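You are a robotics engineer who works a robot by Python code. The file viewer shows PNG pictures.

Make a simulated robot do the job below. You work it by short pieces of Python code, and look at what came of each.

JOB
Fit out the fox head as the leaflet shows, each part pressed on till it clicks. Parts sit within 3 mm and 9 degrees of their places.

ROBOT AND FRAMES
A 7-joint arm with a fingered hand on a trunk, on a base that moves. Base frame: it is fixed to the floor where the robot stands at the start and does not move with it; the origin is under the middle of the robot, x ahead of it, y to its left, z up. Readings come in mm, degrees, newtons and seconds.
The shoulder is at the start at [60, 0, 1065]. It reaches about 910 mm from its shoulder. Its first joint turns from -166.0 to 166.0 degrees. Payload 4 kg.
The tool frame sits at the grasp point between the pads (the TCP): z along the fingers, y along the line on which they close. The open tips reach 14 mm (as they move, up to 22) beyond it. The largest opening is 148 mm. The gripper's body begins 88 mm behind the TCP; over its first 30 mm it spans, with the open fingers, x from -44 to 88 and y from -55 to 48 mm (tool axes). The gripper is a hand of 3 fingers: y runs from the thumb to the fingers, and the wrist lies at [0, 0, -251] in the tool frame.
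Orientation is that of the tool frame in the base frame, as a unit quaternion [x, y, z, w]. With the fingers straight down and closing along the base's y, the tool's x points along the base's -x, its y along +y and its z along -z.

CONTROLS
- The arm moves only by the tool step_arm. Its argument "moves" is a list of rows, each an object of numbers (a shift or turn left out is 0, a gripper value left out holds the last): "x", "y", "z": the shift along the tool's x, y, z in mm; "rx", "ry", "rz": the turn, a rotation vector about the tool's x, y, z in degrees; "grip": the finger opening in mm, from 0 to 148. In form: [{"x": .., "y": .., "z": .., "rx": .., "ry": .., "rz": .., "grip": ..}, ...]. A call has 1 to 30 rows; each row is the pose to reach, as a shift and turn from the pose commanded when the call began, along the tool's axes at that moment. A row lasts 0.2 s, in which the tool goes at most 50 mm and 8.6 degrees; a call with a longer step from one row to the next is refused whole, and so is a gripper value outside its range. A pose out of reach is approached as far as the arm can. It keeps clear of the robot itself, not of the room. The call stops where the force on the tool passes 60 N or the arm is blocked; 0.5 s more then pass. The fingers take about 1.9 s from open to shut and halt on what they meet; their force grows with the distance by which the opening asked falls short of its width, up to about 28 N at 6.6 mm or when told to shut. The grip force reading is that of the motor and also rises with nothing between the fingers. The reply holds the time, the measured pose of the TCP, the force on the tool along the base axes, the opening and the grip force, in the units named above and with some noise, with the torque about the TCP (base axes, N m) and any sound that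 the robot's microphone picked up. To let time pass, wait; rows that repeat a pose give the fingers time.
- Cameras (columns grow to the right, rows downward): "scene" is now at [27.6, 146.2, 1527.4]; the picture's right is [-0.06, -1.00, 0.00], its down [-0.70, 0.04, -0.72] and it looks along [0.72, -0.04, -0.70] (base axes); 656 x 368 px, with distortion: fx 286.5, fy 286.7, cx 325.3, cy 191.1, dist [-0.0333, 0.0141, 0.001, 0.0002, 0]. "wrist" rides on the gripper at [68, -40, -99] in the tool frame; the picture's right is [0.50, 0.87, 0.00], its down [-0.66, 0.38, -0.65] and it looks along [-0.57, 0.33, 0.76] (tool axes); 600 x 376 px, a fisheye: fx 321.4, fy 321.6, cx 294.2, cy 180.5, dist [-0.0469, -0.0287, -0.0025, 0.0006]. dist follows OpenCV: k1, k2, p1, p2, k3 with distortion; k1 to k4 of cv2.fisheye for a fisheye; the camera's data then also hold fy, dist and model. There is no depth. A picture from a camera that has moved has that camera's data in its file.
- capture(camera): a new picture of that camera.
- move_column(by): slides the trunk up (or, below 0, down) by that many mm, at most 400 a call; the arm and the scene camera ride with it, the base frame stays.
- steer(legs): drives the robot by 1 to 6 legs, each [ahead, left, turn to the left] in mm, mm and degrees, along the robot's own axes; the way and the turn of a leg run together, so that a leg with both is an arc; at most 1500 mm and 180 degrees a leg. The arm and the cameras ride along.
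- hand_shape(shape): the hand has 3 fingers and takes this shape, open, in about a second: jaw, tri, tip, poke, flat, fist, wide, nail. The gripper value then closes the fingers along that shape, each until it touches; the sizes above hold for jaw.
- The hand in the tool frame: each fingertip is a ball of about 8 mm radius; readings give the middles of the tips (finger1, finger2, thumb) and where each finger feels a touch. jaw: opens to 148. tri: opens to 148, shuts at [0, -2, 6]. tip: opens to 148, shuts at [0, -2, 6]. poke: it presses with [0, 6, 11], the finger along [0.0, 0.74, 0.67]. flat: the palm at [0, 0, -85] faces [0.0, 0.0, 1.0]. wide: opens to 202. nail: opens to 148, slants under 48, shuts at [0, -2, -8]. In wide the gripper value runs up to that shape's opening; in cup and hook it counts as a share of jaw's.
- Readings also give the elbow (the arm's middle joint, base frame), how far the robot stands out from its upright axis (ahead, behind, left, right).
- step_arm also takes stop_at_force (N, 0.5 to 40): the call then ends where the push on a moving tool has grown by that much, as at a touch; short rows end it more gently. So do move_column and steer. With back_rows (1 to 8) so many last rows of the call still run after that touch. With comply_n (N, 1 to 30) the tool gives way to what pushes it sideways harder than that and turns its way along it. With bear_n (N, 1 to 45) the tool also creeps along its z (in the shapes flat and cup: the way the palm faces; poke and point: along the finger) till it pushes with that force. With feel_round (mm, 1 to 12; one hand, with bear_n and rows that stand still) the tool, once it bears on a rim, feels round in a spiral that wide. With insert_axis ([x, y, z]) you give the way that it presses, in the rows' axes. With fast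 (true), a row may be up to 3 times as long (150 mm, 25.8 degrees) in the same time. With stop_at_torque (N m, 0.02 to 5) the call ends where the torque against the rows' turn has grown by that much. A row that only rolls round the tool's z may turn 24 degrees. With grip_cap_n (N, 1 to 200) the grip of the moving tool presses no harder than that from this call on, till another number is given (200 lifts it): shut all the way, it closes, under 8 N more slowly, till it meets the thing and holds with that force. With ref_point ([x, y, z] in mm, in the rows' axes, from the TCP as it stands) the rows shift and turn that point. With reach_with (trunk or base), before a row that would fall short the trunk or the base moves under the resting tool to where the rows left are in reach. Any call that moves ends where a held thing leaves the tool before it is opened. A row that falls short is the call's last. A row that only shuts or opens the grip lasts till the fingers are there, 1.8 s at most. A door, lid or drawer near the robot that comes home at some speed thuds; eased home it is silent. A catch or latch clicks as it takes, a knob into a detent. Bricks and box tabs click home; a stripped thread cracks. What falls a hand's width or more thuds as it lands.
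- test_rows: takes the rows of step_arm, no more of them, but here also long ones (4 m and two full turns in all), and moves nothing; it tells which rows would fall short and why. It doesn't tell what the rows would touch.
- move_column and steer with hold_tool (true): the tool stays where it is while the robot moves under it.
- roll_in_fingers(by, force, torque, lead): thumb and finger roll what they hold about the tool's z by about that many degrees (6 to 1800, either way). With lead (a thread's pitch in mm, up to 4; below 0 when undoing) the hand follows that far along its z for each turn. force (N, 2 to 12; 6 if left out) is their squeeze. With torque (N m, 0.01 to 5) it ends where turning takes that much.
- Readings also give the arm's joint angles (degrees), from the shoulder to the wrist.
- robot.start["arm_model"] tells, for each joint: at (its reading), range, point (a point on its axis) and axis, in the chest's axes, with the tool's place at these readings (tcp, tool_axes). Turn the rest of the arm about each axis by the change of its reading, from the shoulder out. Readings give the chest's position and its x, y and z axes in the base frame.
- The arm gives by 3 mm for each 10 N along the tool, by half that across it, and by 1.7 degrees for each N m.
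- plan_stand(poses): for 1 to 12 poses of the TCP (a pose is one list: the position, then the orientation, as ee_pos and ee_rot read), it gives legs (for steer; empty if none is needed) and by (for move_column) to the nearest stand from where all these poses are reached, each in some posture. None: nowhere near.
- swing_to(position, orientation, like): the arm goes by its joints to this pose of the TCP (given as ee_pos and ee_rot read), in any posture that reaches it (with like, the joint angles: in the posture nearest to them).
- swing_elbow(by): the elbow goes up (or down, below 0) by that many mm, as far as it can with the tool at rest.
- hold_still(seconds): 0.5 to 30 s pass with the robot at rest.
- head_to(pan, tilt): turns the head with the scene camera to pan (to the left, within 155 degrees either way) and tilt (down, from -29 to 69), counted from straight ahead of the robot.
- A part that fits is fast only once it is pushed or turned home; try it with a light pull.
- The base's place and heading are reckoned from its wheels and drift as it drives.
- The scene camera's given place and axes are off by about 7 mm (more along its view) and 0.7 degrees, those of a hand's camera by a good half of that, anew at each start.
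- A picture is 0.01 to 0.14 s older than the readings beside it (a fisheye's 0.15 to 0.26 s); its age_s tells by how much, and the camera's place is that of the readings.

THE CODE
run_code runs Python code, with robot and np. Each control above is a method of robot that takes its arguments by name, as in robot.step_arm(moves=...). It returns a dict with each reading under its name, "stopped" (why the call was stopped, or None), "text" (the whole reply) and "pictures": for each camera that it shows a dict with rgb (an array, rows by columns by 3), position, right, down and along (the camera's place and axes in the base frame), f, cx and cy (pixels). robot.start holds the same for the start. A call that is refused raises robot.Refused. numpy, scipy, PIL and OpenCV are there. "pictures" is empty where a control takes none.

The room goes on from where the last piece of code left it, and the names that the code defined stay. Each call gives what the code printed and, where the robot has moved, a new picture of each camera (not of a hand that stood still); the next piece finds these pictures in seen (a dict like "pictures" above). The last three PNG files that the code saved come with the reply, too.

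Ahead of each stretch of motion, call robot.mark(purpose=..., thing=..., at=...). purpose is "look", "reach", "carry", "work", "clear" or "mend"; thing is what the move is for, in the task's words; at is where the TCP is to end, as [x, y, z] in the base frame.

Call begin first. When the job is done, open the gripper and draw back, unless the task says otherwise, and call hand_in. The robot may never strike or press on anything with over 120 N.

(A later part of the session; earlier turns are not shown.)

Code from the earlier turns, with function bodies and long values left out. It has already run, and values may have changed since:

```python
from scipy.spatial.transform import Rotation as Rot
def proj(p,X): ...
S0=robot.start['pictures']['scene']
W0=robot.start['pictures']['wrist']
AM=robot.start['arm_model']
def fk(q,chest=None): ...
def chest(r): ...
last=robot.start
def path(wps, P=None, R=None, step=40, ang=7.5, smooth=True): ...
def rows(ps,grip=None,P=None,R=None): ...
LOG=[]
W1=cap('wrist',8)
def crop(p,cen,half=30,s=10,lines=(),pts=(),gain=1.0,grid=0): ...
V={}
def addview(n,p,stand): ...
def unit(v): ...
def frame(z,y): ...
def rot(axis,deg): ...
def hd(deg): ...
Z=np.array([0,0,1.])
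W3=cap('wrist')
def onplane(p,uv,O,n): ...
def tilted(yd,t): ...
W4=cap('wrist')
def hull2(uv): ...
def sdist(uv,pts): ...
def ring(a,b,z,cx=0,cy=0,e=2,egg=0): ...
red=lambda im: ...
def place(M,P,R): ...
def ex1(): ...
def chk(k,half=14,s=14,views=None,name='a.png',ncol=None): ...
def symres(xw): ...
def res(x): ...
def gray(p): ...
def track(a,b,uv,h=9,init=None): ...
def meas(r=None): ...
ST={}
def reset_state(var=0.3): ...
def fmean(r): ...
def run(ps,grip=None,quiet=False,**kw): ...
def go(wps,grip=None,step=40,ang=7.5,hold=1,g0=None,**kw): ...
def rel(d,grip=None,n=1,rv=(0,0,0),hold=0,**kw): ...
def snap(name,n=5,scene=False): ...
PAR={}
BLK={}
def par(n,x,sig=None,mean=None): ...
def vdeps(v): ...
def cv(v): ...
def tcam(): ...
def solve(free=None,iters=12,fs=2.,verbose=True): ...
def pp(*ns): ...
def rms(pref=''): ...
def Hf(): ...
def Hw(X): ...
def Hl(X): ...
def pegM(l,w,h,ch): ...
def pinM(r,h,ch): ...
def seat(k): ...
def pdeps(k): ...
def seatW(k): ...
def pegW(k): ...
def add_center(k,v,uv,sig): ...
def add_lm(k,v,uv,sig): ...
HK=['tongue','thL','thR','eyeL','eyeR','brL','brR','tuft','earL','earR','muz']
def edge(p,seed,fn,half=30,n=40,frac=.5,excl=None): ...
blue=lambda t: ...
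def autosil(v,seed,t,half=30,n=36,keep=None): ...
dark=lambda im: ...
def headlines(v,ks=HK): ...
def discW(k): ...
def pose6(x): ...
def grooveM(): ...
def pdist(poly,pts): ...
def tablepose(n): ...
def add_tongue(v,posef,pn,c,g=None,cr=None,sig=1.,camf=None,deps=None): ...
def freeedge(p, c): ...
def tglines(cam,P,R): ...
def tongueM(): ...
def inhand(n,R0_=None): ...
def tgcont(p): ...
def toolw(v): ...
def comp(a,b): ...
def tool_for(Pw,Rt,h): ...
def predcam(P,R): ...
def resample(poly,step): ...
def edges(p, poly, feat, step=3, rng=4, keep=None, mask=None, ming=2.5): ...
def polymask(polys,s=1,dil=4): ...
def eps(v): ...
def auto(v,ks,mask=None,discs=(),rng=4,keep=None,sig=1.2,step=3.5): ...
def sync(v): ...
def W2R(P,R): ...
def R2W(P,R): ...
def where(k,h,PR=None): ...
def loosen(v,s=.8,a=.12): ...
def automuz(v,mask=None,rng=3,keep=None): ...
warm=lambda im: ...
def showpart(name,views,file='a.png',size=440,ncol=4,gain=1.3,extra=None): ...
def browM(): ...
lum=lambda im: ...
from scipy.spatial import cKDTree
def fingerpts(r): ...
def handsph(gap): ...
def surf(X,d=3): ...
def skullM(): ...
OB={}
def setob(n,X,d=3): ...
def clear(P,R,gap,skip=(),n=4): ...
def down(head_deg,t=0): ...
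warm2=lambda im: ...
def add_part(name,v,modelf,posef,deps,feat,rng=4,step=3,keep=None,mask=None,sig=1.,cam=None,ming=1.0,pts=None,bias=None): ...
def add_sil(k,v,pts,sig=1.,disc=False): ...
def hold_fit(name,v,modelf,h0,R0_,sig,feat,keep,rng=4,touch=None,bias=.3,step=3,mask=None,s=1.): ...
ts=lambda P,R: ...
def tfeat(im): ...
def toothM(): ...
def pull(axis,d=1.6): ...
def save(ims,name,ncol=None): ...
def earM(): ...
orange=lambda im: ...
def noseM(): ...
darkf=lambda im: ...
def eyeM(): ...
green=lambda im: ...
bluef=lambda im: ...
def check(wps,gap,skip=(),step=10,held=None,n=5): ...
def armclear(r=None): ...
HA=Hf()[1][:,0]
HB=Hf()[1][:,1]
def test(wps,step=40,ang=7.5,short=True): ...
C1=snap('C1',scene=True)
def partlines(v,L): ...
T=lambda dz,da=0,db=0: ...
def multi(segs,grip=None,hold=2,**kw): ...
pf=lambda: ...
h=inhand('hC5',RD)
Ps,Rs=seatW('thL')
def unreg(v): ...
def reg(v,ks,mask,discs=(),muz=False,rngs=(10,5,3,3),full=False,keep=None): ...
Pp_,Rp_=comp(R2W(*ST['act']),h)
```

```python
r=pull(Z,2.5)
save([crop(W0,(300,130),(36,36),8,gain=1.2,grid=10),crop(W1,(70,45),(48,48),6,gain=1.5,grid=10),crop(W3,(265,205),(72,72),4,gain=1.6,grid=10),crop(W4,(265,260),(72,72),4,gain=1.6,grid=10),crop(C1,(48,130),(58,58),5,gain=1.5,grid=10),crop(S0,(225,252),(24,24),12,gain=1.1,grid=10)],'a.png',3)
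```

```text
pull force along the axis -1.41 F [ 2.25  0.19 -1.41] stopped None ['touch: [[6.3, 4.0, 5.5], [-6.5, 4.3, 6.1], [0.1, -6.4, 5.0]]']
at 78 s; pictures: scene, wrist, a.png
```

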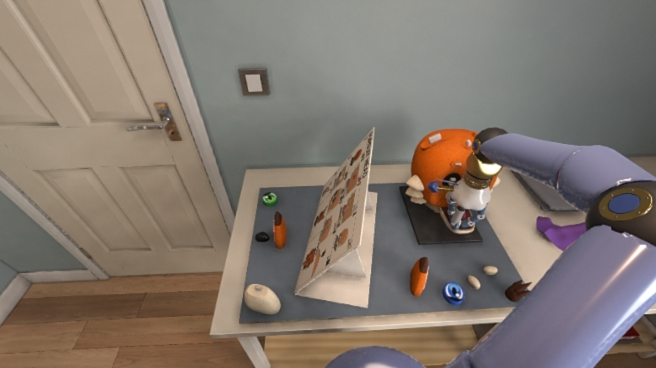

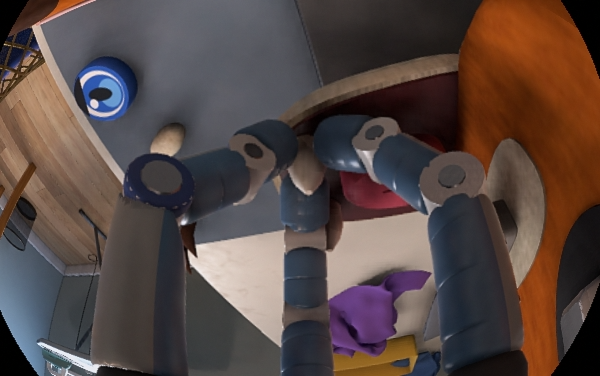

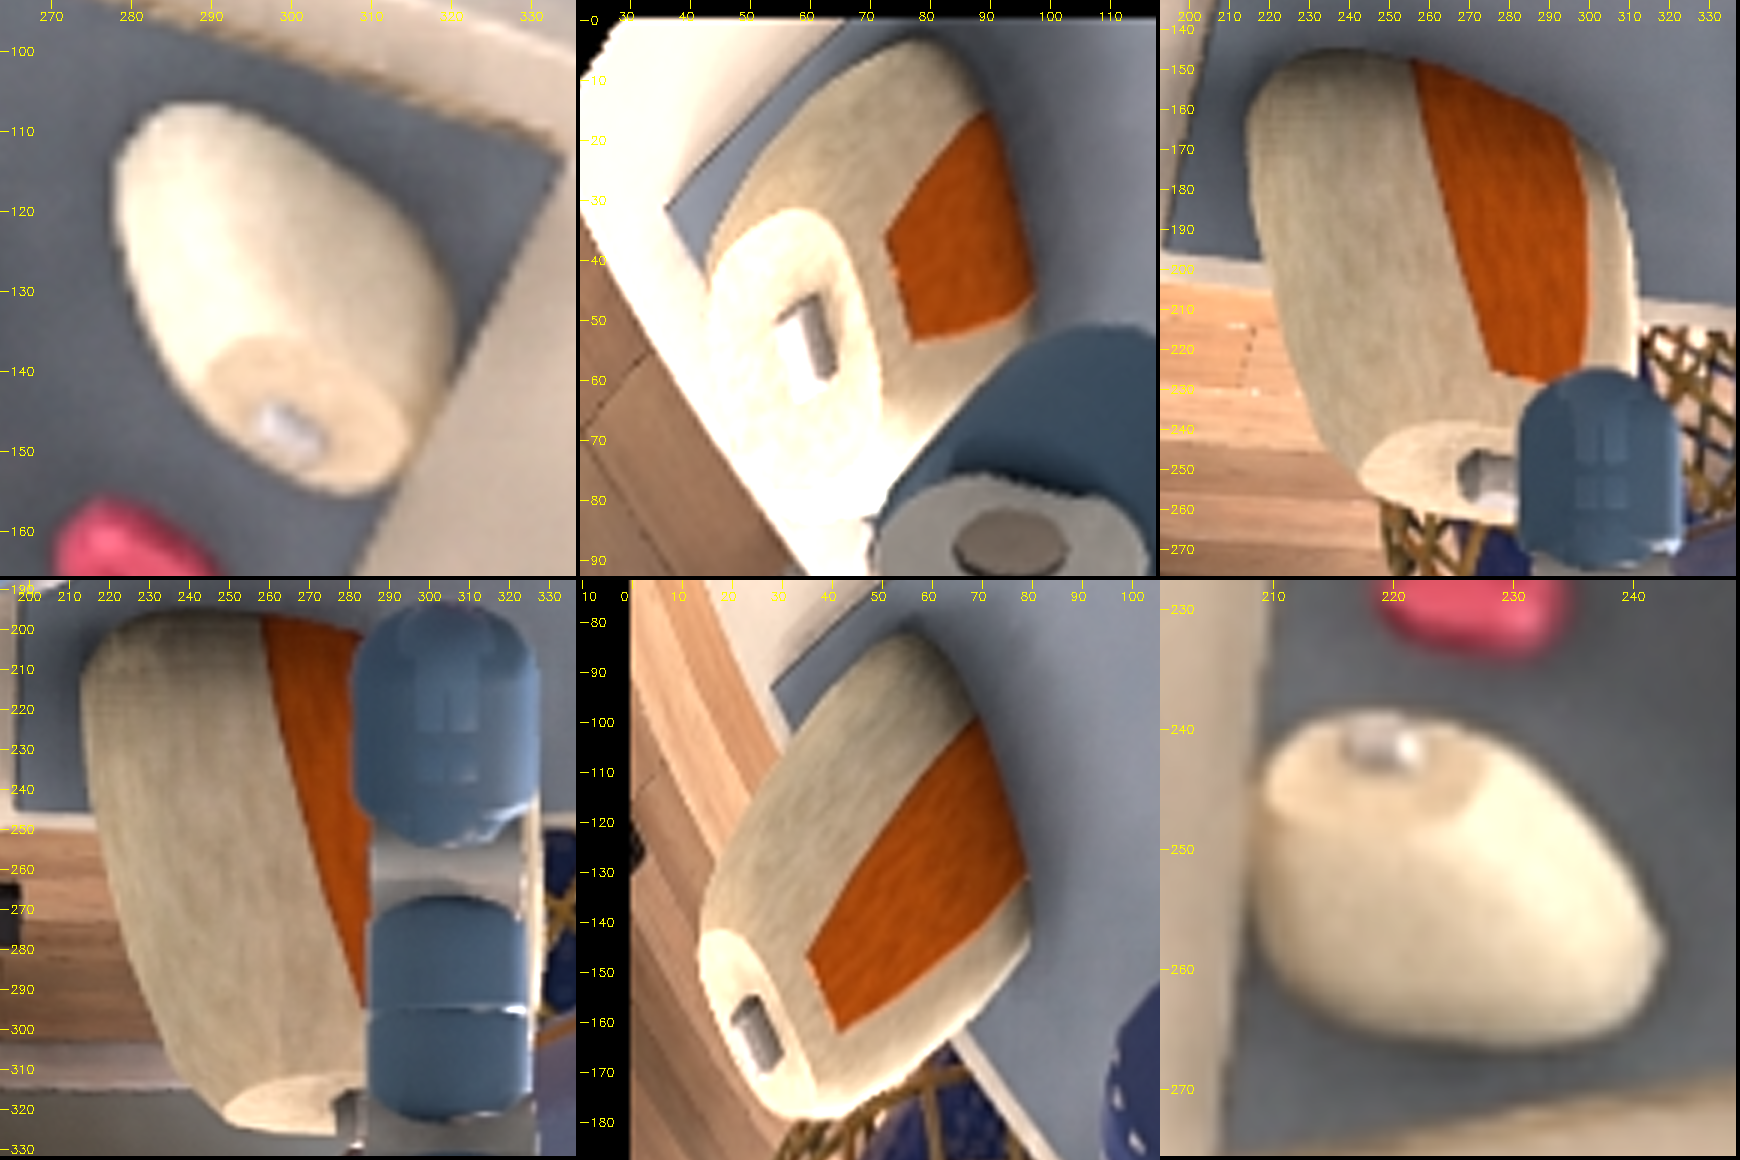

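```python
addview('S0',S0,0);S0['rgbf']=S0['rgb'].astype(np.float32)
MP={'W0':lambda X,Y:(270+(X-51.5)/8,100+(Y-51.5)/8),'W1':lambda X,Y:(30+(X-630.5)/6,(Y-20.5)/6),'W3':lambda X,Y:(200+(X-1189.5)/4,140+(Y-29.5)/4),'W4':lambda X,Y:(200+(X-29.5)/4,190+(Y-589.5)/4),'C1':lambda X,Y:(10+(X-682)/5,80+(Y-622)/5),'S0':lambda X,Y:(210+(X-1273.5)/12,230+(Y-609.5)/12),'SA1':lambda X,Y:(240+(X-1229.5)/12,280+(Y-689.5)/12)}
cvt=lambda v,L:np.array([MP[v](*q) for q in L])
SIL={'W0':[(200,102),(150,108),(120,145),(114,185),(122,260),(145,335),(190,412),(250,460),(300,483),(350,495),(395,480),(455,345),(445,280),(400,205),(330,150),(260,112)],
'W1':[(915,35),(870,52),(815,90),(765,155),(725,228),(960,60),(990,110),(1015,190),(1036,290),(708,290),(710,350)],
'W3':[(1350,48),(1295,55),(1260,80),(1247,125),(1252,220),(1278,320),(1310,410),(1358,480),(1412,58),(1500,92),(1570,127),(1612,165),(1632,220),(1638,300),(1400,507)],
'W4':[(190,612),(130,622),(95,650),(81,700),(90,820),(115,930),(160,1030),(222,1118),(260,615),(340,630),(280,1134)],
'C1':[(910,632),(870,645),(830,690),(785,755),(745,820),(712,880),(699,935),(705,1000),(735,1060),(785,1110),(830,1118),(900,1090),(960,1030),(1005,985),(1031,935),(1030,878),(1005,785),(977,712),(945,655)],
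'S0':[(1300,728),(1262,785),(1252,860),(1265,935),(1310,995),(1400,1032),(1520,1047),(1610,1030),(1650,985),(1666,945),(1640,880),(1590,805),(1520,742),(1450,718)],
'SA1':[(1410,727),(1340,745),(1295,790),(1278,870),(1295,960),(1360,1030),(1460,1075),(1600,1095),(1680,1075),(1717,985),(1695,915),(1640,840),(1570,778),(1490,740)]}
TOP={'W0':[(205,378),(225,345),(265,337),(320,350),(375,380),(405,420),(411,455)],'W1':[(712,285),(735,235),(790,208),(835,230),(865,300),(880,380),(880,430)],'W3':[(1360,470),(1390,437),(1450,421),(1510,425)],'W4':[(222,1110),(260,1087),(330,1074)],'C1':[(715,928),(750,950),(785,1005),(812,1065),(818,1100)]}
STR={'W1':{0:(886,234),1:(913,343),2:(987,110),3:(1035,294)},'W3':{0:(1491,372),2:(1412,60),3:(1570,128)},'W4':{2:(260,617)},'C1':{0:(806,958),1:(838,1033),2:(977,716),3:(1029,877)}}
MZ=np.array([0,.2,.45,.7,.88,1])
par('mzM',[44,44,41,36,30,24, 25,25,24,21,18,15, 0,0,0,0,0, 82,2.6],[5]*12+[4]*5+[8,.5])
par('mzS',[9,18,70,18,25,1],5);par('mzP',[0,15,7,7,1.3],[3,4,3,3,.5]);par('mz1',[487,401,-105])
def muzM():
    s=PAR['mzM'];cy=np.r_[0,s[12:17]];return np.vstack([ring(s[i],s[6+i],MZ[i]*s[17],0,cy[i],s[18]) for i in range(6)])
def stripeM(): s=PAR['mzS'];return np.array([[-s[0],s[1],s[2]],[s[0],s[1],s[2]],[-s[3],s[4],s[5]],[s[3],s[4],s[5]]])
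def nosepegM(): s=PAR['mzP'];return pegM(*s[1:])+[0,s[0],PAR['mzM'][17]]
BLK['mzSm']=(['mzM'],lambda:np.r_[np.diff(PAR['mzM'][:6],2)+1.5,np.diff(PAR['mzM'][6:12],2)+.7,np.diff(np.r_[0,PAR['mzM'][12:17]],2)*2]/1.5)
mzp=lambda:tablepose('mz1')
def add_muzfeat(v,posef,deps,top=None,stripe=None,cam=None):
    camf=cam or (lambda:cv(v));dd=(['w'] if cam else vdeps(v))+deps
    if top is not None: top=np.array(top,float);BLK['mzT_'+v]=(dd+['mzM'],lambda:sdist(proj(camf(),place(muzM()[-48:],*posef())),top)/.8)
    if stripe: ix=list(stripe);q=np.array([stripe[i] for i in ix],float);BLK['mzS_'+v]=(dd+['mzS'],lambda:(proj(camf(),place(stripeM()[ix],*posef()))-q).ravel()/.6)
for v in SIL:
    add_part('mz1',v,muzM,mzp,['mz1','mzM'],None,pts=cvt(v,SIL[v]),sig=.8,bias=.2)
    add_muzfeat(v,mzp,['mz1'],cvt(v,TOP[v]) if v in TOP else None,{i:MP[v](*q) for i,q in STR[v].items()} if v in STR else None)
add_part('np1','C1',nosepegM,mzp,['mz1','mzM','mzP'],None,pts=cvt('C1',[(732,1010),(752,995),(762,997),(783,1060),(770,1077),(755,1070)]),sig=.7)
add_part('np1','W1',nosepegM,mzp,['mz1','mzM','mzP'],None,pts=cvt('W1',[(777,320),(815,295),(828,300),(838,372),(805,400)]),sig=.7)
add_part('np1','W3',nosepegM,mzp,['mz1','mzM','mzP'],None,pts=cvt('W3',[(1457,465),(1472,450),(1510,452),(1460,490),(1480,505),(1510,507)]),sig=.7)
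for k in [k for k in BLK if k.startswith('l_mpeg')]: del BLK[k]
for v,c in (('W0',(292,428)),('S0',(1380,742)),('SA1',(1443,778))):
    BLK['npc_'+v]=(vdeps(v)+['mz1','mzM','mzP'],(lambda v,c:lambda:((lambda q:(q.max(0)+q.min(0))/2)(proj(cv(v),place(nosepegM(),*mzp())))-MP[v](*c))/.5)(v,c))
solve(['mz1','mzM','mzS','mzP'],30);solve();pp('w','mz1','mzM','mzS','mzP');rms('p_mz');rms('mz')
mzx=lambda c,P,R:[(proj(c,place(muzM()[i*48:i*48+48],P,R)),(255,255,0)) for i in(0,5)]+[(proj(c,place(stripeM()[[0,1,3,2,0]],P,R)),(0,255,255)),(hull2(proj(c,place(nosepegM(),P,R)))[0],(255,0,255))]
showpart('mz1',list(SIL),size=480,extra=mzx)
```

```text
cost 76.5 iters 5 N 33
cost 512.1 iters 7 N 402
w [-3.74 -3.41  9.02 -0.38  0.05  0.53] +- [0.26 0.36 0.51 0.07 0.07 0.07]
mz1 [490.54 401.53 -97.66] +- [0.53 0.45 0.41]
mzM [45.24 45.07 42.31 37.71 31.75 24.22 22.31 23.38 22.69 21.   18.71 15.63  0.03 -0.4  -0.96 -1.87 -3.   80.78  2.53] +- [0.41 0.55 0.59 0.62 0.57 0.35 0.43 1.09 1.35 1.24 0.87 0.33 0.46 0.57 0.59 0.52 0.42 0.4  0.11]
mzS [ 9.73 15.58 72.08 20.93 21.36  0.87] +- [0.3  0.54 0.61 0.26 0.51 0.61]
mzP [ 1.57 14.63  7.73  7.25  1.23] +- [0.48 0.52 0.87 0.64 0.49]
{'p_mz1_W0': 0.5, 'p_mz1_W1': 0.4, 'p_mz1_W3': 0.6, 'p_mz1_W4': 0.7, 'p_mz1_C1': 0.8, 'p_mz1_S0': 0.4, 'p_mz1_SA1': 0.4}
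{'mzSm': 0.4, 'mzT_W0': 0.8, 'mzT_W1': 0.6, 'mzS_W1': 0.5, 'mzT_W3': 0.4, 'mzS_W3': 0.3, 'mzT_W4': 0.5, 'mzS_W4': 0.1, 'mzT_C1': 0.4, 'mzS_C1': 0.5}
at 78 s; pictures: a.png
```

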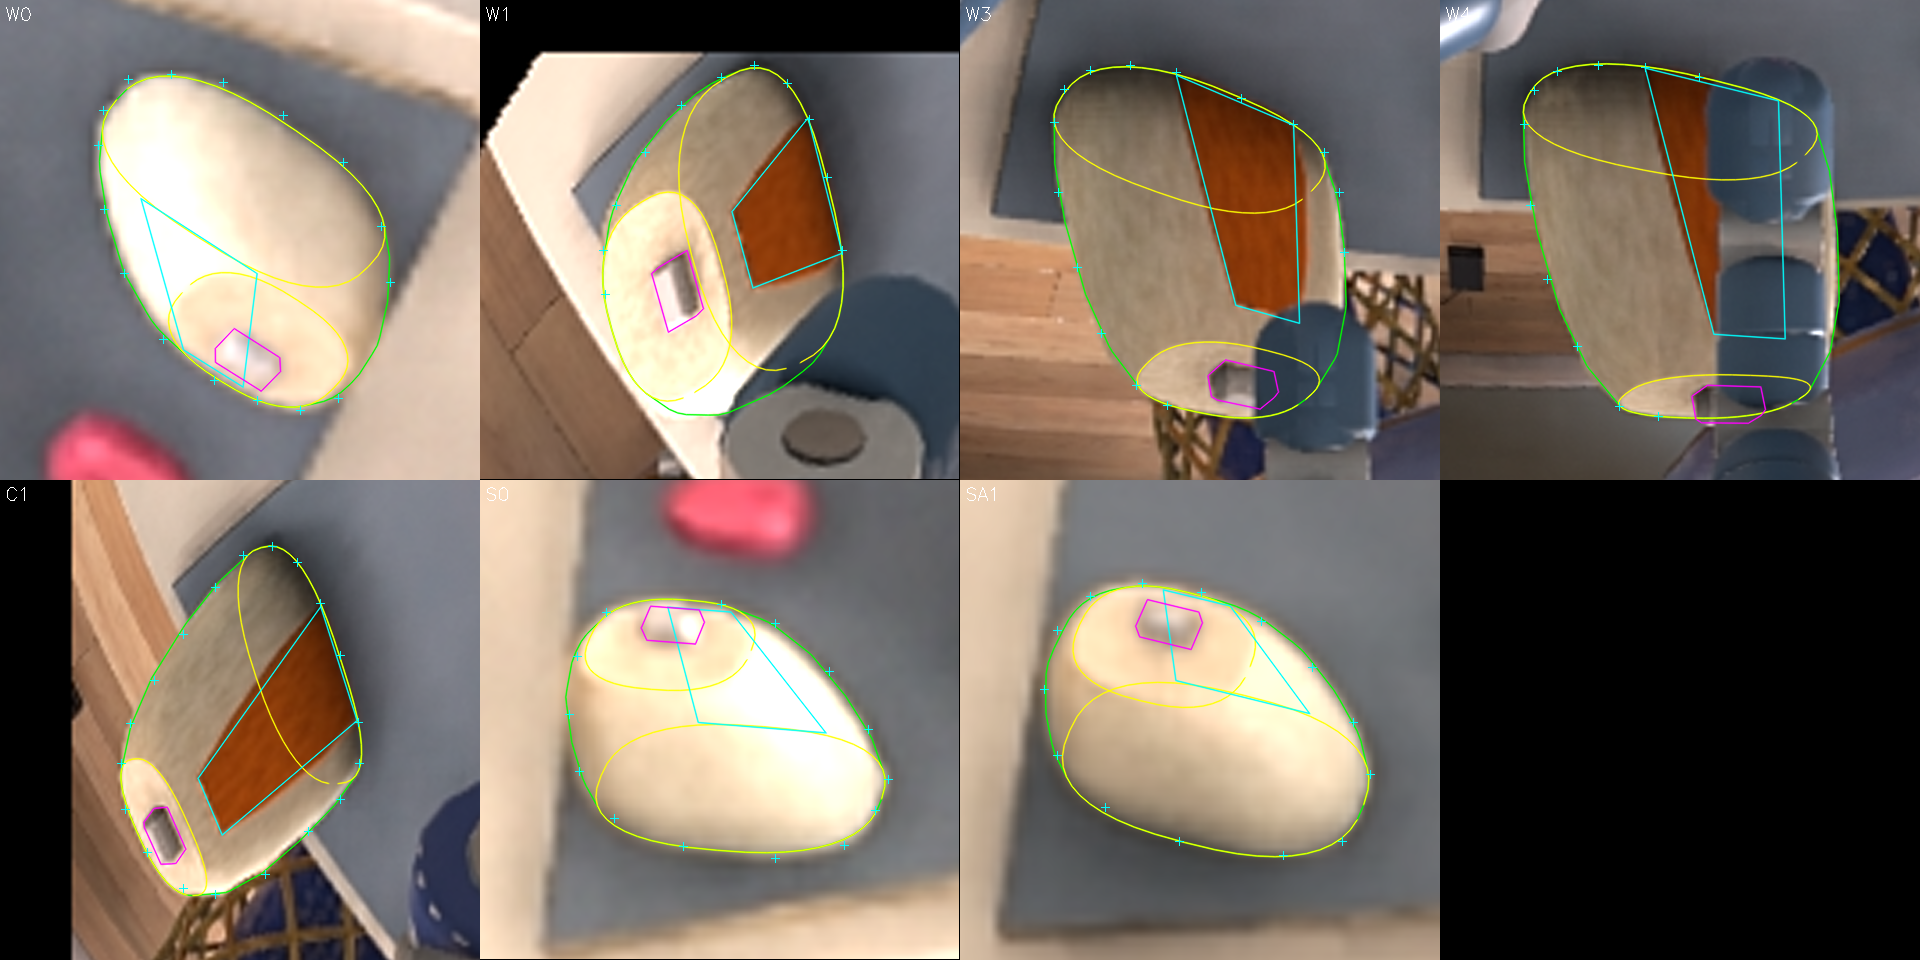

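```python
import inspect
np.set_printoptions(precision=2,suppress=True,linewidth=160)
for k,v in PAR.items():
    if not k.startswith('v'): print(k,v)
print(list(V.keys()))
print(list(BLK.keys()) if isinstance(BLK,dict) else len(BLK))
print(HK)
print(robot.start['arm_model'])
print(last['text'])
```

```text
w [-3.74 -3.41  9.02 -0.38  0.05  0.53]
s [ 4.33 -2.52  6.72 -0.35  0.   -0.17]
d0 [-3.77 -1.51  0.38]
d1 [ 0.  0. -0.]
H [ 787.52 -102.93 1017.35    9.12]
eye [42.14 24.  ]
eyeS [20.74 13.05  8.77  0.63]
jaw [ -31.45 -104.71  -65.9    18.99]
tonS [18.22  6.39  6.84  1.46]
thS [3.04 5.4  1.57]
muz [-53.32]
muzS [33.53 13.65 20.77  2.13]
brow [ 3.27 41.76 52.4  47.11  0.89 -2.19]
browS [14.18  5.8   5.75  1.09]
tuf [56.45 76.15 16.25]
tufS [13.95  7.96  9.65  1.53]
ear [94.92 70.93 63.94 28.28]
earS [32.75 10.06 13.86  2.02]
LplFL [721.35 -13.99 812.81]
LplFR [ 752.11 -211.02  812.84]
LmatNR [ 560.32 -297.89  807.61]
Lptooth [ 652.93 -146.09  818.39]
Lpbr1 [ 607.95 -148.19  813.56]
Lpbr2 [ 647.99 -202.59  816.39]
LlfTF [ 929.38  146.52 1072.23]
LlfTN [ 512.22  178.59 1071.45]
LmatNL [440.14 449.4  806.63]
Lmpeg [491.29 401.59 892.34]
LlfBN [524.02 328.15 811.75]
Lnose [691.66 456.51 814.65]
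Lg1 [683.42 312.52 819.44]
Lg2 [832.97 301.15 820.18]
Lg3 [829.5  259.26 895.49]
Lg4 [730.37 267.89 897.66]
Lg5 [629.3  277.37 900.55]
Lg6 [725.16 224.43 972.69]
Lg7 [823.63 220.35 977.09]
Lfr [534.49 325.06 819.3 ]
disc [24.19 27.25  0.76]
tgM [23.54 14.57  8.11 -0.64 23.82 15.15 12.3  -0.84 21.22 13.6  14.   -3.   14.    8.    2.56 -0.15]
tgG [  7.71 -21.01  13.75  12.25]
tg0 [597.97 421.78  82.19]
tg1 [596.19 416.18  82.06]
hA1 [ 0.09  9.46 22.68 -3.75  2.73  2.74]
toM [ 7.15  7.68  7.13  5.39  2.   24.21]
to1 [ 652.62 -145.17    0.03]
to2 [770.82 423.63  -0.  ]
brM [19.47 11.52  0.56  1.    0.77 20.78]
br1 [ 606.74 -146.01   32.  ]
br2 [ 647.47 -202.29   99.41]
skull [ 81.97 -28.57 108.39 109.73 104.8    2.57]
bias [0.51 1.21]
hB4 [ 0.74 -0.1  15.94  1.72  4.8  -0.  ]
eaM [ 41.13  42.43  40.21  34.38  25.1   13.79   2.29  16.33  17.03  16.49  13.93   9.44   5.14   1.73 116.68   2.64]
ea1 [701.26 401.4    7.01]
ea2 [593.15   6.27 173.65]
noM [20.02 14.47  0.31 23.47]
no1 [692.18 457.29  95.47]
eyM [28.   25.   22.    0.93  1.  ]
gr1 [849. 472.  45.]
bl1 [571.44 -87.85 177.61]
hC5 [ 0.03  0.66 15.22  1.35  4.35 -0.  ]
mzM [45.24 45.07 42.31 37.71 31.75 24.22 22.31 23.38 22.69 21.   18.71 15.63  0.03 -0.4  -0.96 -1.87 -3.   80.78  2.53]
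mzS [ 9.73 15.58 72.08 20.93 21.36  0.87]
mzP [ 1.57 14.63  7.73  7.25  1.23]
mz1 [490.54 401.53 -97.66]
['S1', 'W0', 'W1', 'S2', 'W2', 'W3', 'S3', 'W4', 'W5', 'W6', 'W7', 'W8', 'W9', 'W10', 'A1', 'SA1', 'A2', 'SA2', 'A3', 'SA3', 'A4', 'A5', 'A6', 'A7', 'B1', 'SB1', 'B2', 'B3', 'B4', 'B5', 'C1', 'SC1', 'C2', 'C3', 'C4', 'C5', 'C6', 'S0']
['c_tongue_S2', 'c_tongue_S1', 'c_tongue_W0', 'c_thL_S2', 'c_thL_S1', 'c_thL_W0', 'c_thR_S2', 'c_thR_S1', 'c_thR_W0', 'l_plFL_S2', 'l_plFL_S1', 'l_plFR_S2', 'l_plFR_S1', 'l_plFR_W0', 'l_plFR_A1', 'c_eyeL_S2', 'c_eyeL_S1', 'c_eyeL_W0', 'c_eyeR_S2', 'c_eyeR_S1', 'c_eyeR_W0', 'c_brL_S2', 'c_brL_S1', 'c_brL_W0', 'c_brL_W1', 'c_brR_S2', 'c_brR_S1', 'c_brR_W0', 'c_brR_W1', 'c_tuft_S2', 'c_tuft_S1', 'c_tuft_W0', 'c_tuft_W1', 'c_earL_S2', 'c_earL_S1', 'c_earL_W2', 'c_earR_S2', 'c_earR_S1', 'c_earR_W0', 'c_muz_S2', 'c_muz_S1', 'c_muz_W0', 'l_matNR_W0', 'l_matNR_S1', 'l_matNR_S2', 'l_matNR_A1', 'l_lfTF_S1', 'l_lfTF_S2', 'l_lfTF_W2', 'l_lfTN_S2', 'l_lfTN_W0', 'l_lfTN_W1', 'l_matNL_S1', 'l_matNL_S2', 'l_matNL_W0', 'l_matNL_W1', 'l_matNL_W2', 'l_matNL_W3', 'l_matNL_W4', 'l_matNL_W5', 'l_lfBN_W0', 'l_lfBN_W3', 'l_lfBN_W4', 'l_lfBN_W5', 'l_nose_W0', 'l_nose_W2', 'l_g1_W1', 'l_g1_W2', 'l_g1_W3', 'l_g2_W1', 'l_g2_W2', 'l_g3_W1', 'l_g3_W2', 'l_g4_W1', 'l_g4_W2', 'l_g5_W1', 'l_g5_W2', 'l_g6_W1', 'l_g6_W2', 'l_g7_W1', 'l_g7_W2', 'l_fr_W3', 'l_fr_W4', 'l_fr_W5', 'l_fr_W1', 'sym', 'zt', 'sil_tongue_A1', 'sil_thL_A1', 'sil_thR_A1', 'sil_eyeR_A1', 'sil_eyeL_A1', 'sil_brR_A1', 'sil_brL_A1', 'disc_eyeR_A1', 'disc_eyeL_A1', 'tg_W3', 'tg_W4', 'tg_W5', 'tg_S3', 'tg_W0', 'tg_W7', 'tg_A1', 'tg_SA1', 'sil_tongue_A2', 'sil_thL_A2', 'sil_thR_A2', 'sil_eyeL_A2', 'sil_eyeR_A2', 'disc_eyeL_A2', 'disc_eyeR_A2', 'sil_muz_A2', 'sil_thL_A3', 'sil_eyeL_A3', 'sil_eyeR_A3', 'disc_eyeL_A3',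 'disc_eyeR_A3', 'sil_muz_A3', 'sil_thL_A6', 'disc_eyeL_A6', 'sil_muz_A6', 'p_br1_A3', 'skull', 'l_plFR_B1', 'sil_thR_B1', 'p_to1_A1', 'p_to1_A3', 'p_to1_A6', 'p_to1_B1', 'p_to2_W2', 'p_br2_A1', 'p_br2_A2', 'p_br2_A3', 'p_br2_A6', 'p_br2_B1', 'p_br1_B1', 'p_br1_A6', 'p_br1_B2', 'sil_thL_B4', 'sil_thR_B4', 'disc_eyeL_B4', 'disc_eyeR_B4', 'sil_muz_B4', 'touchB4', 'p_to1_B2', 'apexB2', 'apexB1', 'apexB4', 'sil_thL_B5', 'disc_eyeL_B5', 'disc_eyeR_B5', 'sil_muz_B5', 'eaS', 'p_ea1_W2', 'p_ea1_W0', 'p_ea1_SA1', 'p_ea2_SA1', 'p_ea2_S1', 'p_no1_W2', 'p_no1_W0', 'p_no1_SA1', 'p_to2_C1', 'p_no1_C1', 'p_to2_C2', 'p_to2_C3', 'apexC5', 'p_to1h_B4', 'p_to2h_C5', 'touchC5', 'sil_thL_C5', 'sil_eyeL_C5', 'disc_eyeL_C5', 'mzSm', 'p_mz1_W0', 'mzT_W0', 'p_mz1_W1', 'mzT_W1', 'mzS_W1', 'p_mz1_W3', 'mzT_W3', 'mzS_W3', 'p_mz1_W4', 'mzT_W4', 'mzS_W4', 'p_mz1_C1', 'mzT_C1', 'mzS_C1', 'p_mz1_S0', 'p_mz1_SA1', 'p_np1_C1', 'p_np1_W1', 'p_np1_W3', 'npc_W0', 'npc_S0', 'npc_SA1']
['tongue', 'thL', 'thR', 'eyeL', 'eyeR', 'brL', 'brR', 'tuft', 'earL', 'earR', 'muz']
{'at': [-74.03, 1.66, -24.98, 76.59, 0.67, 101.88, -40.81], 'range': [[-164.0, 164.0], [-84.0, 118.0], [-147.0, 147.0], [2.0, 147.0], [-164.0, 164.0], [-115.0, 115.0], [-172.0, 172.0]], 'point': [[60.0, -0.1, -161.7], [60.0, -0.1, 0.2], [60.8, 2.7, 101.1], [86.6, 36.8, 335.7], [147.5, 108.0, 392.8], [288.1, 270.9, 438.2], [288.2, 270.9, 368.2]], 'axis': [[0.0, 0.0001, -1.0], [-0.9614, 0.2752, 0.0], [0.008, 0.0278, 0.9996], [-0.7553, 0.6553, -0.0122], [0.6393, 0.7407, 0.2064], [-0.7569, 0.6535, -0.0008], [0.0009, -0.0001, -1.0]], 'slides': [False, False, False, False, False, False, False], 'tcp': [288.3, 270.9, 187.5], 'tool_axes': [[-1.0, -0.0002, -0.0009], [-0.0002, 1.0, -0.0001], [0.0009, -0.0001, -1.0]]}
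time_s: 77.6
ee_pos: [718.2, -94.3, 928.7]
ee_rot: [0.893, 0.449, -0.005, 0.017]
ft_force: [2.7, 0.0, -1.1]
mean force: [2.25, 0.19, -1.41]
ft_torque: [0.0, 0.0, -0.01]
finger_gap: 11.6
gripper_force: 9.8
shape: jaw
fingertips: [[11.0, 6.2, 6.5], [-10.2, 6.9, 5.4], [-0.1, -12.2, 5.6]]
touch: [[6.3, 4.0, 5.5], [-6.5, 4.3, 6.1], [0.1, -6.4, 5.0]]
joint angles: [-117.1, -44.5, -126.4, 90.6, -40.8, 64.9, 46.4]
elbow: [411.5, -107.2, 1291.4]
joints allow a turn about the tool's z of: [130.0, -230.0]
trunk travel left (down, up): [-500.0, 90.0]
robot x, y, heading: [179.9, 68.0, 9.3]
stands out: [563.0, 325.0, 328.0, 304.0]
chest position: [180.1, 67.6, 1065.3]
chest axes: [[0.9875, 0.1579, -0.0004], [-0.1579, 0.9875, 0.0001], [0.0004, 0.0, 1.0]]
head pan, tilt: [-3.2, 44.2]
at 78 s; pictures: none, as the robot has not moved
```

```python
for fn,r in LOG:
    if fn=='step_arm' and r.get('touch') and r['gripper_force']>3:
        print(r['time_s'],r['finger_gap'],r['gripper_force'],r['fingertips'],r['touch'])
        if r['time_s']>22: break
HA=hd(PAR['H'][3]);HB=hd(PAR['H'][3]+90)
X=place(np.vstack([ring(7.2,7.2,0),ring(7.2,7.2,24.2)]),*seatW('thL'));setob('toothL',X,2)
print(OB['toothR'].data.min(0),OB['toothR'].data.max(0),X.min(0),X.max(0))
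MT=cKDTree(surf(muzM(),0.8))
for h in(20,25,30,35):
    best=None
    for c in np.arange(0,14,.1):
        r=MT.query([[0,0,0]])[0]
        rs=np.arange(25,60,.05)
        rt=rs[np.argmax(MT.query(np.c_[0*rs,-c+rs,h+0*rs])[0]>9.7)]
        rf=rs[np.argmax((MT.query(np.c_[rs*.866,-c-rs*.5,h+0*rs])[0]>9.7)&(rs>33))]
        if best is None or abs(rt-rf)<best[0]: best=(abs(rt-rf),c,rt,rf)
    print(h,np.array(best))
```

```text
15.0 24.2 5.1 [[19.2, 10.2, 5.6], [-19.2, 9.6, 4.8], [0.9, -17.1, 5.5]] [[13.7, 12.2, 12.8], [-14.8, 11.3, 13.6], [0.9, -11.4, 8.1]]
18.8 26.1 4.8 [[19.4, 9.7, 5.8], [-19.6, 8.8, 4.2], [-0.4, -18.4, 5.3]] [[15.2, 9.9, 8.4], [-14.3, 10.3, 10.7], [1.7, -13.1, 6.9]]
20.4 25.4 4.5 [[18.3, 7.6, 5.3], [-19.7, 8.5, 6.3], [-1.0, -16.0, 3.6]] [[13.5, 10.7, 13.1], [-14.6, 10.5, 13.4], [-0.5, -11.2, 8.4]]
27.0 25.1 4.8 [[19.0, 7.6, 5.9], [-18.1, 7.7, 5.5], [-1.0, -16.0, 3.6]] [[14.4, 9.5, 12.1], [-13.7, 10.7, 12.3], None]
[ 718.07 -139.86  913.31] [ 733.43 -124.47  938.01] [ 712.24 -101.83  912.64] [726.64 -87.43 936.84]
20 [ 0.05  7.6  40.55 40.5 ]
25 [ 0.    7.6  40.25 40.25]
30 [ 0.05  7.6  40.   39.95]
35 [ 0.05  7.6  39.7  39.65]
at 78 s; pictures: none, as the robot has not moved
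```

```python
Pm,Rm_=tablepose('mz1');upm=Rm_[:,1]
RG=frame(-Z,-upm);PG=Pm-upm*7.6+Z*31
HM=(RG.T@(Pm-PG),RG.T@Rm_);print(HM)
P0,R0_=ST['P'].copy(),ST['R'].copy()
w1=[(P0+Z*22,R0_),(P0+Z*55-HA*35,R0_)]
check(w1,16.5,skip=('toothL','peg_thL'),step=3)
def Ry(h,t=0): return tilted(hd(h),t)
w2=[((610,-50,1075),Ry(0)),((550,100,1145),Ry(60)),((535,290,1125),Ry(125)),(PG+Z*150+[3,-10,0],Ry(168))]
w3=[(PG+Z*100,RG),(PG,RG)]
check(w1+w2+w3,90,skip=('toothL','peg_thL','muzzle','jaw','tongue','toothR','peg_muz','skull','peg_eyeL'))
RI=frame(HA,-Z)
Ps,Rs=seatW('muz');print(Ps,Rs)
PI=Ps-HA*31-Z*7.6
def Rp(t,h=None): # tool pitched up by t from straight down, thumb ahead/up
    a=HA if h is None else hd(h)
    return frame(-Z*np.cos(np.radians(t))+a*np.sin(np.radians(t)),-a*np.cos(np.radians(t))-Z*np.sin(np.radians(t)))
w4=[(PG+Z*100,RG),((560,310,1150),Rp(15,5)),((600,130,1170),Rp(40)),((660,-70,1060),Rp(75)),(PI-HA*60+Z*30,RI),(PI-HA*25,RI),(PI,RI)]
def testall(wps,step=100,ang=20):
    ps=path(wps,ST['P'],ST['R'],step,ang)
    if len(ps)>30: ps=[ps[int(round(i))] for i in np.linspace(0,len(ps)-1,30)]
    r=robot.test_rows(moves=rows(ps,None,ST['P'],ST['R']));print(len(ps),r['text']);return r
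r=testall(w1+w2+w3)
r=testall(w1+w2+w3+w4)
```

```text
(array([-0. , -7.6, 31. ]), array([[ 1., -0.,  0.],
       [ 0., -1.,  0.],
       [ 0.,  0., -1.]]))
24 [(1.6, 'toothR', 'f20', 0), (2.0, 'jaw', 'f10', 0), (2.6, 'peg_eyeL', 'f12', 6), (4.2, 'tongue', 'f10', 0), (4.9, 'peg_muz', 'f11', 0)]
95 [(13.1, 'peg_thR', 'f20', 0), (16.0, 'mat', 'f10', 94), (18.4, 'peg_brL', 'body', 0), (24.1, 'peg_tongue', 'f10', 0), (37.3, 'peg_eyeR', 'body', 0)]
[ 787.52 -102.93  964.04] [[-0.16  0.   -0.99]
 [ 0.99  0.   -0.16]
 [ 0.   -1.    0.  ]]
13 would fall short: row 11, 12, 13 (row 11: joint 6, 7 at its end (1 is at the shoulder); short by 3.0 mm and 13.0 degrees; another posture of the arm reaches the last pose; with reach_with the robot looks for a place from which the rows are in reach)
fingertips at the last pose, as now bent (base frame): [[476.0, 392.0, 834.0], [478.0, 414.0, 835.0], [495.0, 401.0, 835.0]]
22 would fall short: row 10, 11, 12, 13, 14, 20, 21 (row 10: joint 6, 7 at its end (1 is at the shoulder); short by 5.0 mm and 21.0 degrees; another posture of the arm reaches the last pose; with reach_with the robot looks for a place from which the rows are in reach)
fingertips at the last pose, as now bent (base frame): [[764.0, -119.0, 950.0], [760.0, -97.0, 949.0], [761.0, -108.0, 968.0]]
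at 78 s; pictures: scene, wrist
```

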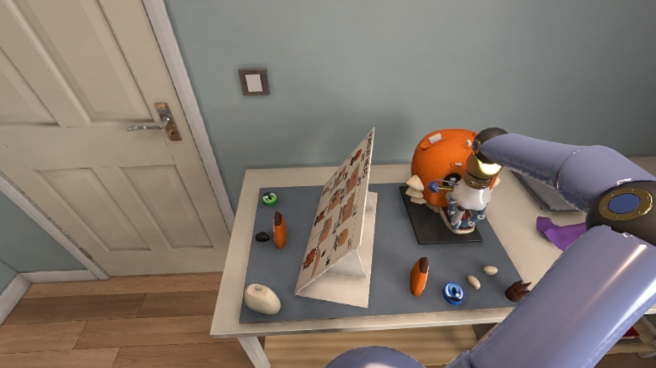

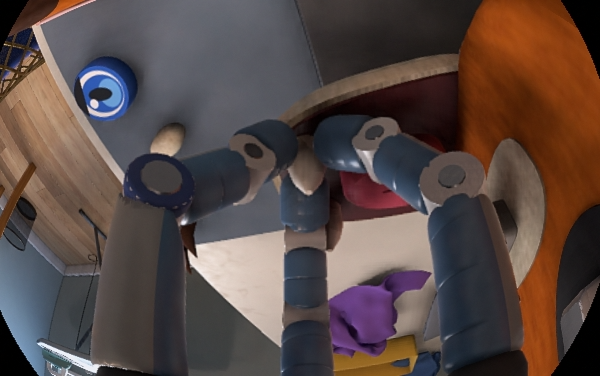

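```python
LIM=np.array(AM['range'],float)
def ik(P,R,q0,ch=None,w=None,it=60,elb=0.0):
    ch=ch or chest(last);q=np.array(q0,float)
    def res(q):
        p,r,pts=fk(q,ch);return np.r_[p-P,Rot.from_matrix(r@R.T).as_rotvec()*300],pts[3][2]
    for _ in range(it):
        e,ez=res(q);J=np.zeros((6,7));g=np.zeros(7)
        for i in range(7):
            d=q.copy();d[i]+=.01;e2,ez2=res(d);J[:,i]=(e2-e)/.01;g[i]=(ez2-ez)/.01
        Jp=J.T@np.linalg.inv(J@J.T+.02*np.eye(6));dq=-Jp@e
        dq+=(np.eye(7)-np.linalg.pinv(J)@J)@g*elb
        m=abs(dq).max()
        if m>10: dq*=10/m
        q+=dq
        if m<.01: break
    return q,np.linalg.norm(res(q)[0])
def sim(wps,q0=None,ch=None,elb=0.,every=3,P=None,R=None):
    q=np.array(last['joint angles'] if q0 is None else q0,float);ch=ch or chest(last)
    ps=path(wps,ST['P'] if P is None else P,ST['R'] if R is None else R,40,8)
    for i,(p,r) in enumerate(ps):
        q,e=ik(p,r,q,ch,it=8,elb=elb)
        if i%every==0 or i==len(ps)-1: print(i,np.round(p),np.round(q),round(e,1),np.round(fk(q,ch)[2][3]),'!!' if ((q<LIM[:,0])|(q>LIM[:,1])).any() else '')
    return q
for fn,r in LOG:
    if 'ee_pos' in r and fn!='capture':
        Rr=Rot.from_quat(r['ee_rot']).as_matrix()
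        print(r['time_s'],np.round(r['ee_pos']),'yhead',round(np.degrees(np.arctan2(Rr[1,1],Rr[0,1]))),np.round(r['joint angles']),np.round(r['elbow']))
q=sim(w1+w2+w3+w4)
```

```text
4.3 [ 630.  330. 1094.] yhead -46 [-52.  50. -46.  43.  21.  77.  68.] [ 245.  202. 1264.]
6.4 [ 748.  492. 1095.] yhead -37 [-52.  50. -46.  43.  21.  77.  68.] [ 395.  305. 1263.]
8.9 [597. 452. 929.] yhead -90 [-70.  53. -52.  75.  30.  77. 119.] [ 324.  347. 1251.]
10.1 [602. 437. 874.] yhead -97 [-68.  56. -50.  80.  34.  71. 121.] [ 332.  356. 1232.]
11.3 [597. 432. 841.] yhead -97 [-68.  58. -48.  83.  35.  65. 120.] [ 333.  363. 1226.]
12.8 [599. 430. 831.] yhead -97 [-68.  58. -48.  84.  36.  64. 120.] [ 336.  364. 1219.]
13.7 [598. 429. 830.] yhead -97 [-68.  58. -48.  84.  36.  64. 120.] [ 335.  362. 1222.]
15.0 [597. 430. 828.] yhead -97 [-68.  58. -48.  84.  36.  64. 120.] [ 334.  360. 1218.]
16.1 [597. 428. 828.] yhead -96 [-67.  55. -46.  90.  39.  58. 115.] [ 333.  351. 1239.]
17.2 [596. 426. 826.] yhead -96 [-67.  55. -46.  90.  39.  58. 115.] [ 337.  350. 1237.]
18.8 [597. 426. 827.] yhead -96 [-67.  55. -46.  90.  39.  58. 115.] [ 337.  350. 1237.]
20.4 [596. 426. 856.] yhead -96 [-68.  52. -47.  89.  37.  61. 116.] [ 330.  344. 1252.]
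21.9 [596. 426. 856.] yhead -96 [-68.  52. -47.  89.  37.  61. 116.] [ 330.  344. 1252.]
27.0 [ 688. -122. 1044.] yhead 10 [-94. -45. -97.  91. -45.  76.  -1.] [ 328. -155. 1298.]
28.5 [ 727. -128.  972.] yhead 12 [-103.  -52. -106.   89.  -53.   71.    1.] [ 374. -161. 1266.]
30.7 [ 744. -111.  950.] yhead 12 [-108.  -54. -108.   88.  -55.   70.    3.] [ 398. -159. 1254.]
32.7 [ 745. -109.  941.] yhead 11 [-109.  -55. -110.   88.  -55.   70.    4.] [ 402. -157. 1248.]
34.6 [ 746. -109.  934.] yhead 11 [-109.  -55. -110.   88.  -56.   69.    4.] [ 405. -158. 1246.]
36.0 [ 746. -109.  936.] yhead 11 [-109.  -55. -110.   88.  -56.   69.    4.] [ 403. -157. 1248.]
36.9 [ 747. -110.  936.] yhead 11 [-109.  -55. -110.   88.  -56.   69.    4.] [ 403. -157. 1248.]
37.6 [ 747. -110.  936.] yhead 11 [-109.  -55. -110.   88.  -56.   69.    4.] [ 403. -157. 1248.]
38.9 [ 704. -117.  962.] yhead 11 [-100.  -50. -105.   96.  -53.   68.    3.] [ 358. -162. 1275.]
40.9 [ 654. -146.  869.] yhead 44 [ -96.  -60. -108.  102.  -62.   69.  -28.] [ 349. -202. 1222.]
43.0 [ 653. -144.  827.] yhead 44 [ -97.  -64. -112.  103.  -67.   65.  -26.] [ 360. -209. 1202.]
43.5 [ 654. -145.  824.] yhead 44 [ -97.  -64. -112.  103.  -67.   65.  -26.] [ 359. -210. 1198.]
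44.9 [ 654. -145.  824.] yhead 44 [ -97.  -64. -112.  103.  -67.   65.  -26.] [ 359. -210. 1198.]
47.7 [ 726. -135.  957.] yhead 44 [-108.  -58. -105.   81.  -56.   82.  -33.] [ 402. -167. 1235.]
48.8 [ 726. -133.  939.] yhead 44 [-108.  -59. -106.   83.  -57.   80.  -32.] [ 405. -172. 1227.]
50.8 [ 726. -133.  929.] yhead 44 [-108.  -60. -107.   83.  -58.   79.  -32.] [ 409. -173. 1223.]
51.7 [ 726. -133.  929.] yhead 44 [-108.  -60. -107.   83.  -58.   79.  -32.] [ 409. -173. 1223.]
52.4 [ 728. -134.  930.] yhead 44 [-108.  -60. -107.   83.  -58.   79.  -32.] [ 407. -172. 1222.]
54.0 [ 691. -140.  977.] yhead 44 [-101.  -54. -102.   88.  -54.   82.  -33.] [ 369. -174. 1256.]
58.8 [762. 421. 973.] yhead -37 [-38.  61. -43.  39.  37.  89.  58.] [ 468.  284. 1206.]
60.4 [771. 422. 861.] yhead -37 [-39.  69. -43.  46.  40.  76.  55.] [ 474.  303. 1164.]
62.2 [774. 425. 825.] yhead -37 [-39.  72. -41.  46.  41.  73.  55.] [ 479.  306. 1150.]
62.6 [774. 425. 824.] yhead -37 [-39.  72. -41.  46.  41.  72.  54.] [ 480.  302. 1146.]
64.1 [773. 425. 823.] yhead -37 [-39.  72. -41.  47.  41.  72.  54.] [ 477.  303. 1149.]
69.8 [716. -96. 953.] yhead -26 [-114.  -45. -122.   88.  -40.   70.   34.] [ 404. -118. 1290.]
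70.7 [719. -94. 939.] yhead -26 [-115.  -46. -122.   88.  -41.   68.   34.] [ 409. -121. 1283.]
72.4 [720. -94. 931.] yhead -26 [-115.  -46. -124.   89.  -41.   67.   35.] [ 411. -116. 1283.]
74.0 [720. -93. 931.] yhead -26 [-115.  -46. -124.   89.  -41.   67.   35.] [ 408. -118. 1283.]
75.3 [719. -94. 931.] yhead -36 [-117.  -44. -126.   90.  -41.   65.   46.] [ 411. -110. 1292.]
76.7 [718. -94. 928.] yhead -37 [-117.  -44. -126.   91.  -41.   65.   46.] [ 412. -107. 1291.]
77.6 [718. -94. 929.] yhead -37 [-117.  -44. -126.   91.  -41.   65.   46.] [ 412. -107. 1291.]
0 [704. -95. 961.] [-114.  -40. -124.   92.  -38.   67.   44.] 0.0 [ 392. -103. 1309.] 
3 [ 648.  -75. 1028.] [-100.  -30. -111.   99.  -31.   71.   25.] 0.0 [ 330.  -82. 1350.] 
6 [ 606.  -37. 1080.] [-84. -24. -92. 103. -25.  77.   2.] 0.0 [ 283.  -58. 1373.] 
9 [ 581.   22. 1108.] [-77. -24. -75. 106. -24.  81. -12.] 0.0 [ 266.  -56. 1376.] 
12 [ 558.   81. 1136.] [-79. -28. -63. 107. -25.  87. -23.] 0.0 [ 268.  -67. 1371.] 
15 [ 546.  147. 1140.] [-90. -28. -62. 107. -24.  88. -34.] 0.0 [ 294.  -58. 1371.] 
18 [ 541.  216. 1133.] [-106.  -26.  -68.  105.  -24.   86.  -48.] 0.0 [ 327.  -29. 1375.] 
21 [ 534.  285. 1121.] [-127.  -25.  -79.  102.  -25.   84.  -62.] 0.0 [ 364.    7. 1373.] 
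24 [ 510.  343. 1055.] [-146.  -31.  -88.  108.  -32.   76.  -72.] 0.0 [ 411.   37. 1355.] 
27 [486. 394. 973.] [-163.  -40.  -99.  112.  -43.   68.  -79.] 0.0 [ 463.   84. 1319.] 
30 [483. 403. 865.] [-173.  -49. -113.  116.  -56.   56.  -73.] 0.0 [ 499.  121. 1278.] !!
33 [487. 398. 938.] [-167.  -43. -103.  113.  -47.   64.  -79.] 0.0 [ 476.   95. 1307.] !!
36 [ 521.  357. 1043.] [-149.  -34.  -87.  110.  -43.   74.  -94.] 0.0 [ 425.   42. 1346.] 
39 [ 558.  307. 1139.] [-131.  -33.  -69.  104.  -44.   84. -109.] 0.0 [ 392.   -7. 1356.] 
42 [ 584.  200. 1162.] [-104.  -46.  -46.  119.  -59.   83. -113.] 0.0 [ 352. -119. 1318.] 
45 [ 612.   90. 1148.] [ -87.  -67.  -41.  135.  -78.   77. -121.] 0.0 [ 295. -218. 1222.] 
48 [ 642.  -10. 1093.] [ -72.  -94.  -54.  147. -105.   64. -134.] 0.0 [ 217. -261. 1063.] !!
51 [ 679.  -94. 1023.] [ -58. -122.  -78.  142. -122.   41. -163.] 0.0 [ 160. -204.  894.] !!
54 [ 757. -108.  956.] [ -65. -132.  -87.  125. -129.   25. -177.] 0.0 [ 206. -174.  841.] !!
at 78 s; pictures: none, as the robot has not moved
```

```python
def fkq(q):
    T=np.eye(4);A=[];Pn=[]
    for i in range(7):
        a=AXN[i];p=PTN[i];A.append(T[:3,:3]@a);Pn.append(T[:3,:3]@p+T[:3,3])
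        t=np.radians(q[i]-AM['at'][i]);K=KN[i];R=np.eye(3)+np.sin(t)*K+(1-np.cos(t))*K@K
        M=np.eye(4);M[:3,:3]=R;M[:3,3]=p-R@p;T=T@M
    return T[:3,:3]@TCPN+T[:3,3],T[:3,:3]@TAN,np.array(A),np.array(Pn)
AXN=[unit(np.array(a,float)) for a in AM['axis']];PTN=[np.array(p,float) for p in AM['point']];TCPN=np.array(AM['tcp'],float);TAN=np.array(AM['tool_axes']).T
KN=[np.array([[0,-a[2],a[1]],[a[2],0,-a[0]],[-a[1],a[0],0]]) for a in AXN]
def ikq(P,R,q0,ch,it=40,elb=0.):
    c,C=ch;P=C.T@(P-c);R=C.T@R;q=np.array(q0,float)
    for _ in range(it):
        p,r,A,Pn=fkq(q);e=np.r_[p-P,Rot.from_matrix(r@R.T).as_rotvec()*300]
        J=np.vstack([np.cross(A,p-Pn).T,A.T*300])*np.pi/180
        Jp=J.T@np.linalg.inv(J@J.T+.01*np.eye(6));dq=-Jp@e
        if elb:
            g=np.r_[np.cross(A[:3],Pn[3]-Pn[:3])[:,2]*np.pi/180,0,0,0,0];dq+=(np.eye(7)-Jp@J)@g*elb
        m=abs(dq).max()
        if m>15: dq*=15/m
        q+=dq
        if m<.01: break
    return q,np.linalg.norm(e),c+C@Pn[3]
def sols(P,R,ch=None,n=150,top=8,seed=0):
    ch=ch or chest(last);rg=np.random.default_rng(seed);o=[]
    for _ in range(n):
        q,e,el=ikq(P,R,rg.uniform(LIM[:,0],LIM[:,1]),ch);q=(q+180)%360-180
        m=min((q-LIM[:,0]).min(),(LIM[:,1]-q).min())
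        if e<.5 and m>0: o.append((m,q,el))
    o.sort(key=lambda t:-t[0]-.1*t[2][2]);out=[]
    for m,q,el in o:
        if all(abs(q-k).max()>25 for k in out): out.append(q);print(round(m),np.round(q),np.round(el))
        if len(out)>=top: break
    return out
print('grasp');sols(PG,RG);print('seat');sols(PI,RI);print('pre');sols(PI-HA*60+Z*30,RI)
print('nose seat');sols(PI-HA*70+Z*5,RI);print('nose pre');_=sols(PI-HA*100+Z*5,RI)
```

```text
grasp
30 [ -44.   30.   -0.  117.    0.   33. -119.] [ 358.  236. 1340.]
30 [-20.  33.  29. 117. -27.  36. -96.] [ 415.  194. 1330.]
30 [ -84.   41.  -50.  117. -133.  -44.   22.] [ 253.  317. 1304.]
30 [ -2.  43.  53. 117. 131. -46. 102.] [ 475.  152. 1297.]
26 [ -72.   34.  -34.  117.   31.   38. -146.] [ 293.  286. 1326.]
30 [  1.  45.  57. 117. -53.  48. -75.] [ 486.  144. 1288.]
30 [ -99.   64.  -76.  117. -108.  -67.    5.] [ 179.  380. 1203.]
30 [ 11.  67.  79. 117. 106. -70. 117.] [ 553.  101. 1190.]
seat
22 [ 49.  46.  -0. 125. 131.  85.   6.] [ 447.  -94. 1271.]
22 [ 75.  51.  29. 125. 124.  68.  -7.] [ 372. -174. 1250.]
16 [ 23.  52. -29. 125. 142.  99.  21.] [ 511.   -6. 1250.]
14 [  21.   52.  -30.  125.  -38. -100. -158.] [ 514.   -2. 1248.]
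22 [ 98.  70.  56. 125. 121.  44. -25.] [ 276. -246. 1160.]
22 [104.  80.  64. 125. -57. -34. 145.] [ 244. -259. 1108.]
13 [ -85.  -66. -129.  125.  -59.  -49.  159.] [ 293. -236. 1183.]
9 [ -93.  -58. -138.  125.  121.   57.  -14.] [ 327. -212. 1218.]
pre
13 [ 56.  39.  -1. 134. 123.  87.   6.] [ 402. -100. 1303.]
13 [ 32.  43. -27. 134. 130. 100.  16.] [ 467.  -38. 1289.]
13 [ 85.  44.  30. 134. 117.  70.  -4.] [ 321. -167. 1285.]
11 [  27.   45.  -33.  134.  -48. -104. -161.] [ 483.  -20. 1280.]
13 [107.  60.  55. 134. 115.  47. -17.] [ 228. -227. 1214.]
13 [ -72.  -61. -124.  134.  115.   46.  -18.] [ 224. -230. 1208.]
13 [111.  66.  60. 134. -65. -41. 159.] [ 205. -238. 1185.]
4 [ -80.  -54. -133.  134.  -65.  -55.  168.] [ 259. -210. 1245.]
nose seat
13 [ 59.  44.   1. 134. 121.  88.   2.] [ 405. -123. 1283.]
13 [ 84.  48.  26. 134. 115.  72.  -7.] [ 327. -182. 1266.]
12 [ 35.  48. -25. 134. 129. 103.  12.] [ 476.  -55. 1268.]
8 [  29.   50.  -31.  134.  -48. -107. -164.] [ 494.  -36. 1258.]
13 [107.  64.  52. 134. 111.  48. -19.] [ 225. -237. 1193.]
13 [ -71.  -67. -126.  134.  111.   45.  -21.] [ 212. -241. 1179.]
12 [109.  67.  54. 134. -69. -45. 160.] [ 213. -241. 1180.]
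7 [ -79.  -58. -135.  134.  -68.  -55.  165.] [ 254. -224. 1220.]
nose pre
11 [ 63.  43.  -1. 136. 117.  90.   0.] [ 391. -132. 1285.]
11 [ 91.  49.  29. 136. 110.  70.  -8.] [ 294. -192. 1264.]
7 [ 37.  48. -28. 136. 125. 108.  11.] [ 474.  -64. 1265.]
11 [ -70.  -61. -132.  136.  107.   52.  -15.] [ 210. -228. 1210.]
4 [  34.   50.  -31.  136.  -53. -110. -168.] [ 484.  -55. 1259.]
7 [110.  61.  48. 136. -73. -52. 165.] [ 210. -228. 1209.]
5 [ -76.  -56. -138.  136.  -72.  -59.  167.] [ 239. -218. 1232.]
0 [-153.  -53.  142.  136.  -49. -115. -163.] [ 505.  -33. 1244.]
at 78 s; pictures: none, as the robot has not moved
```

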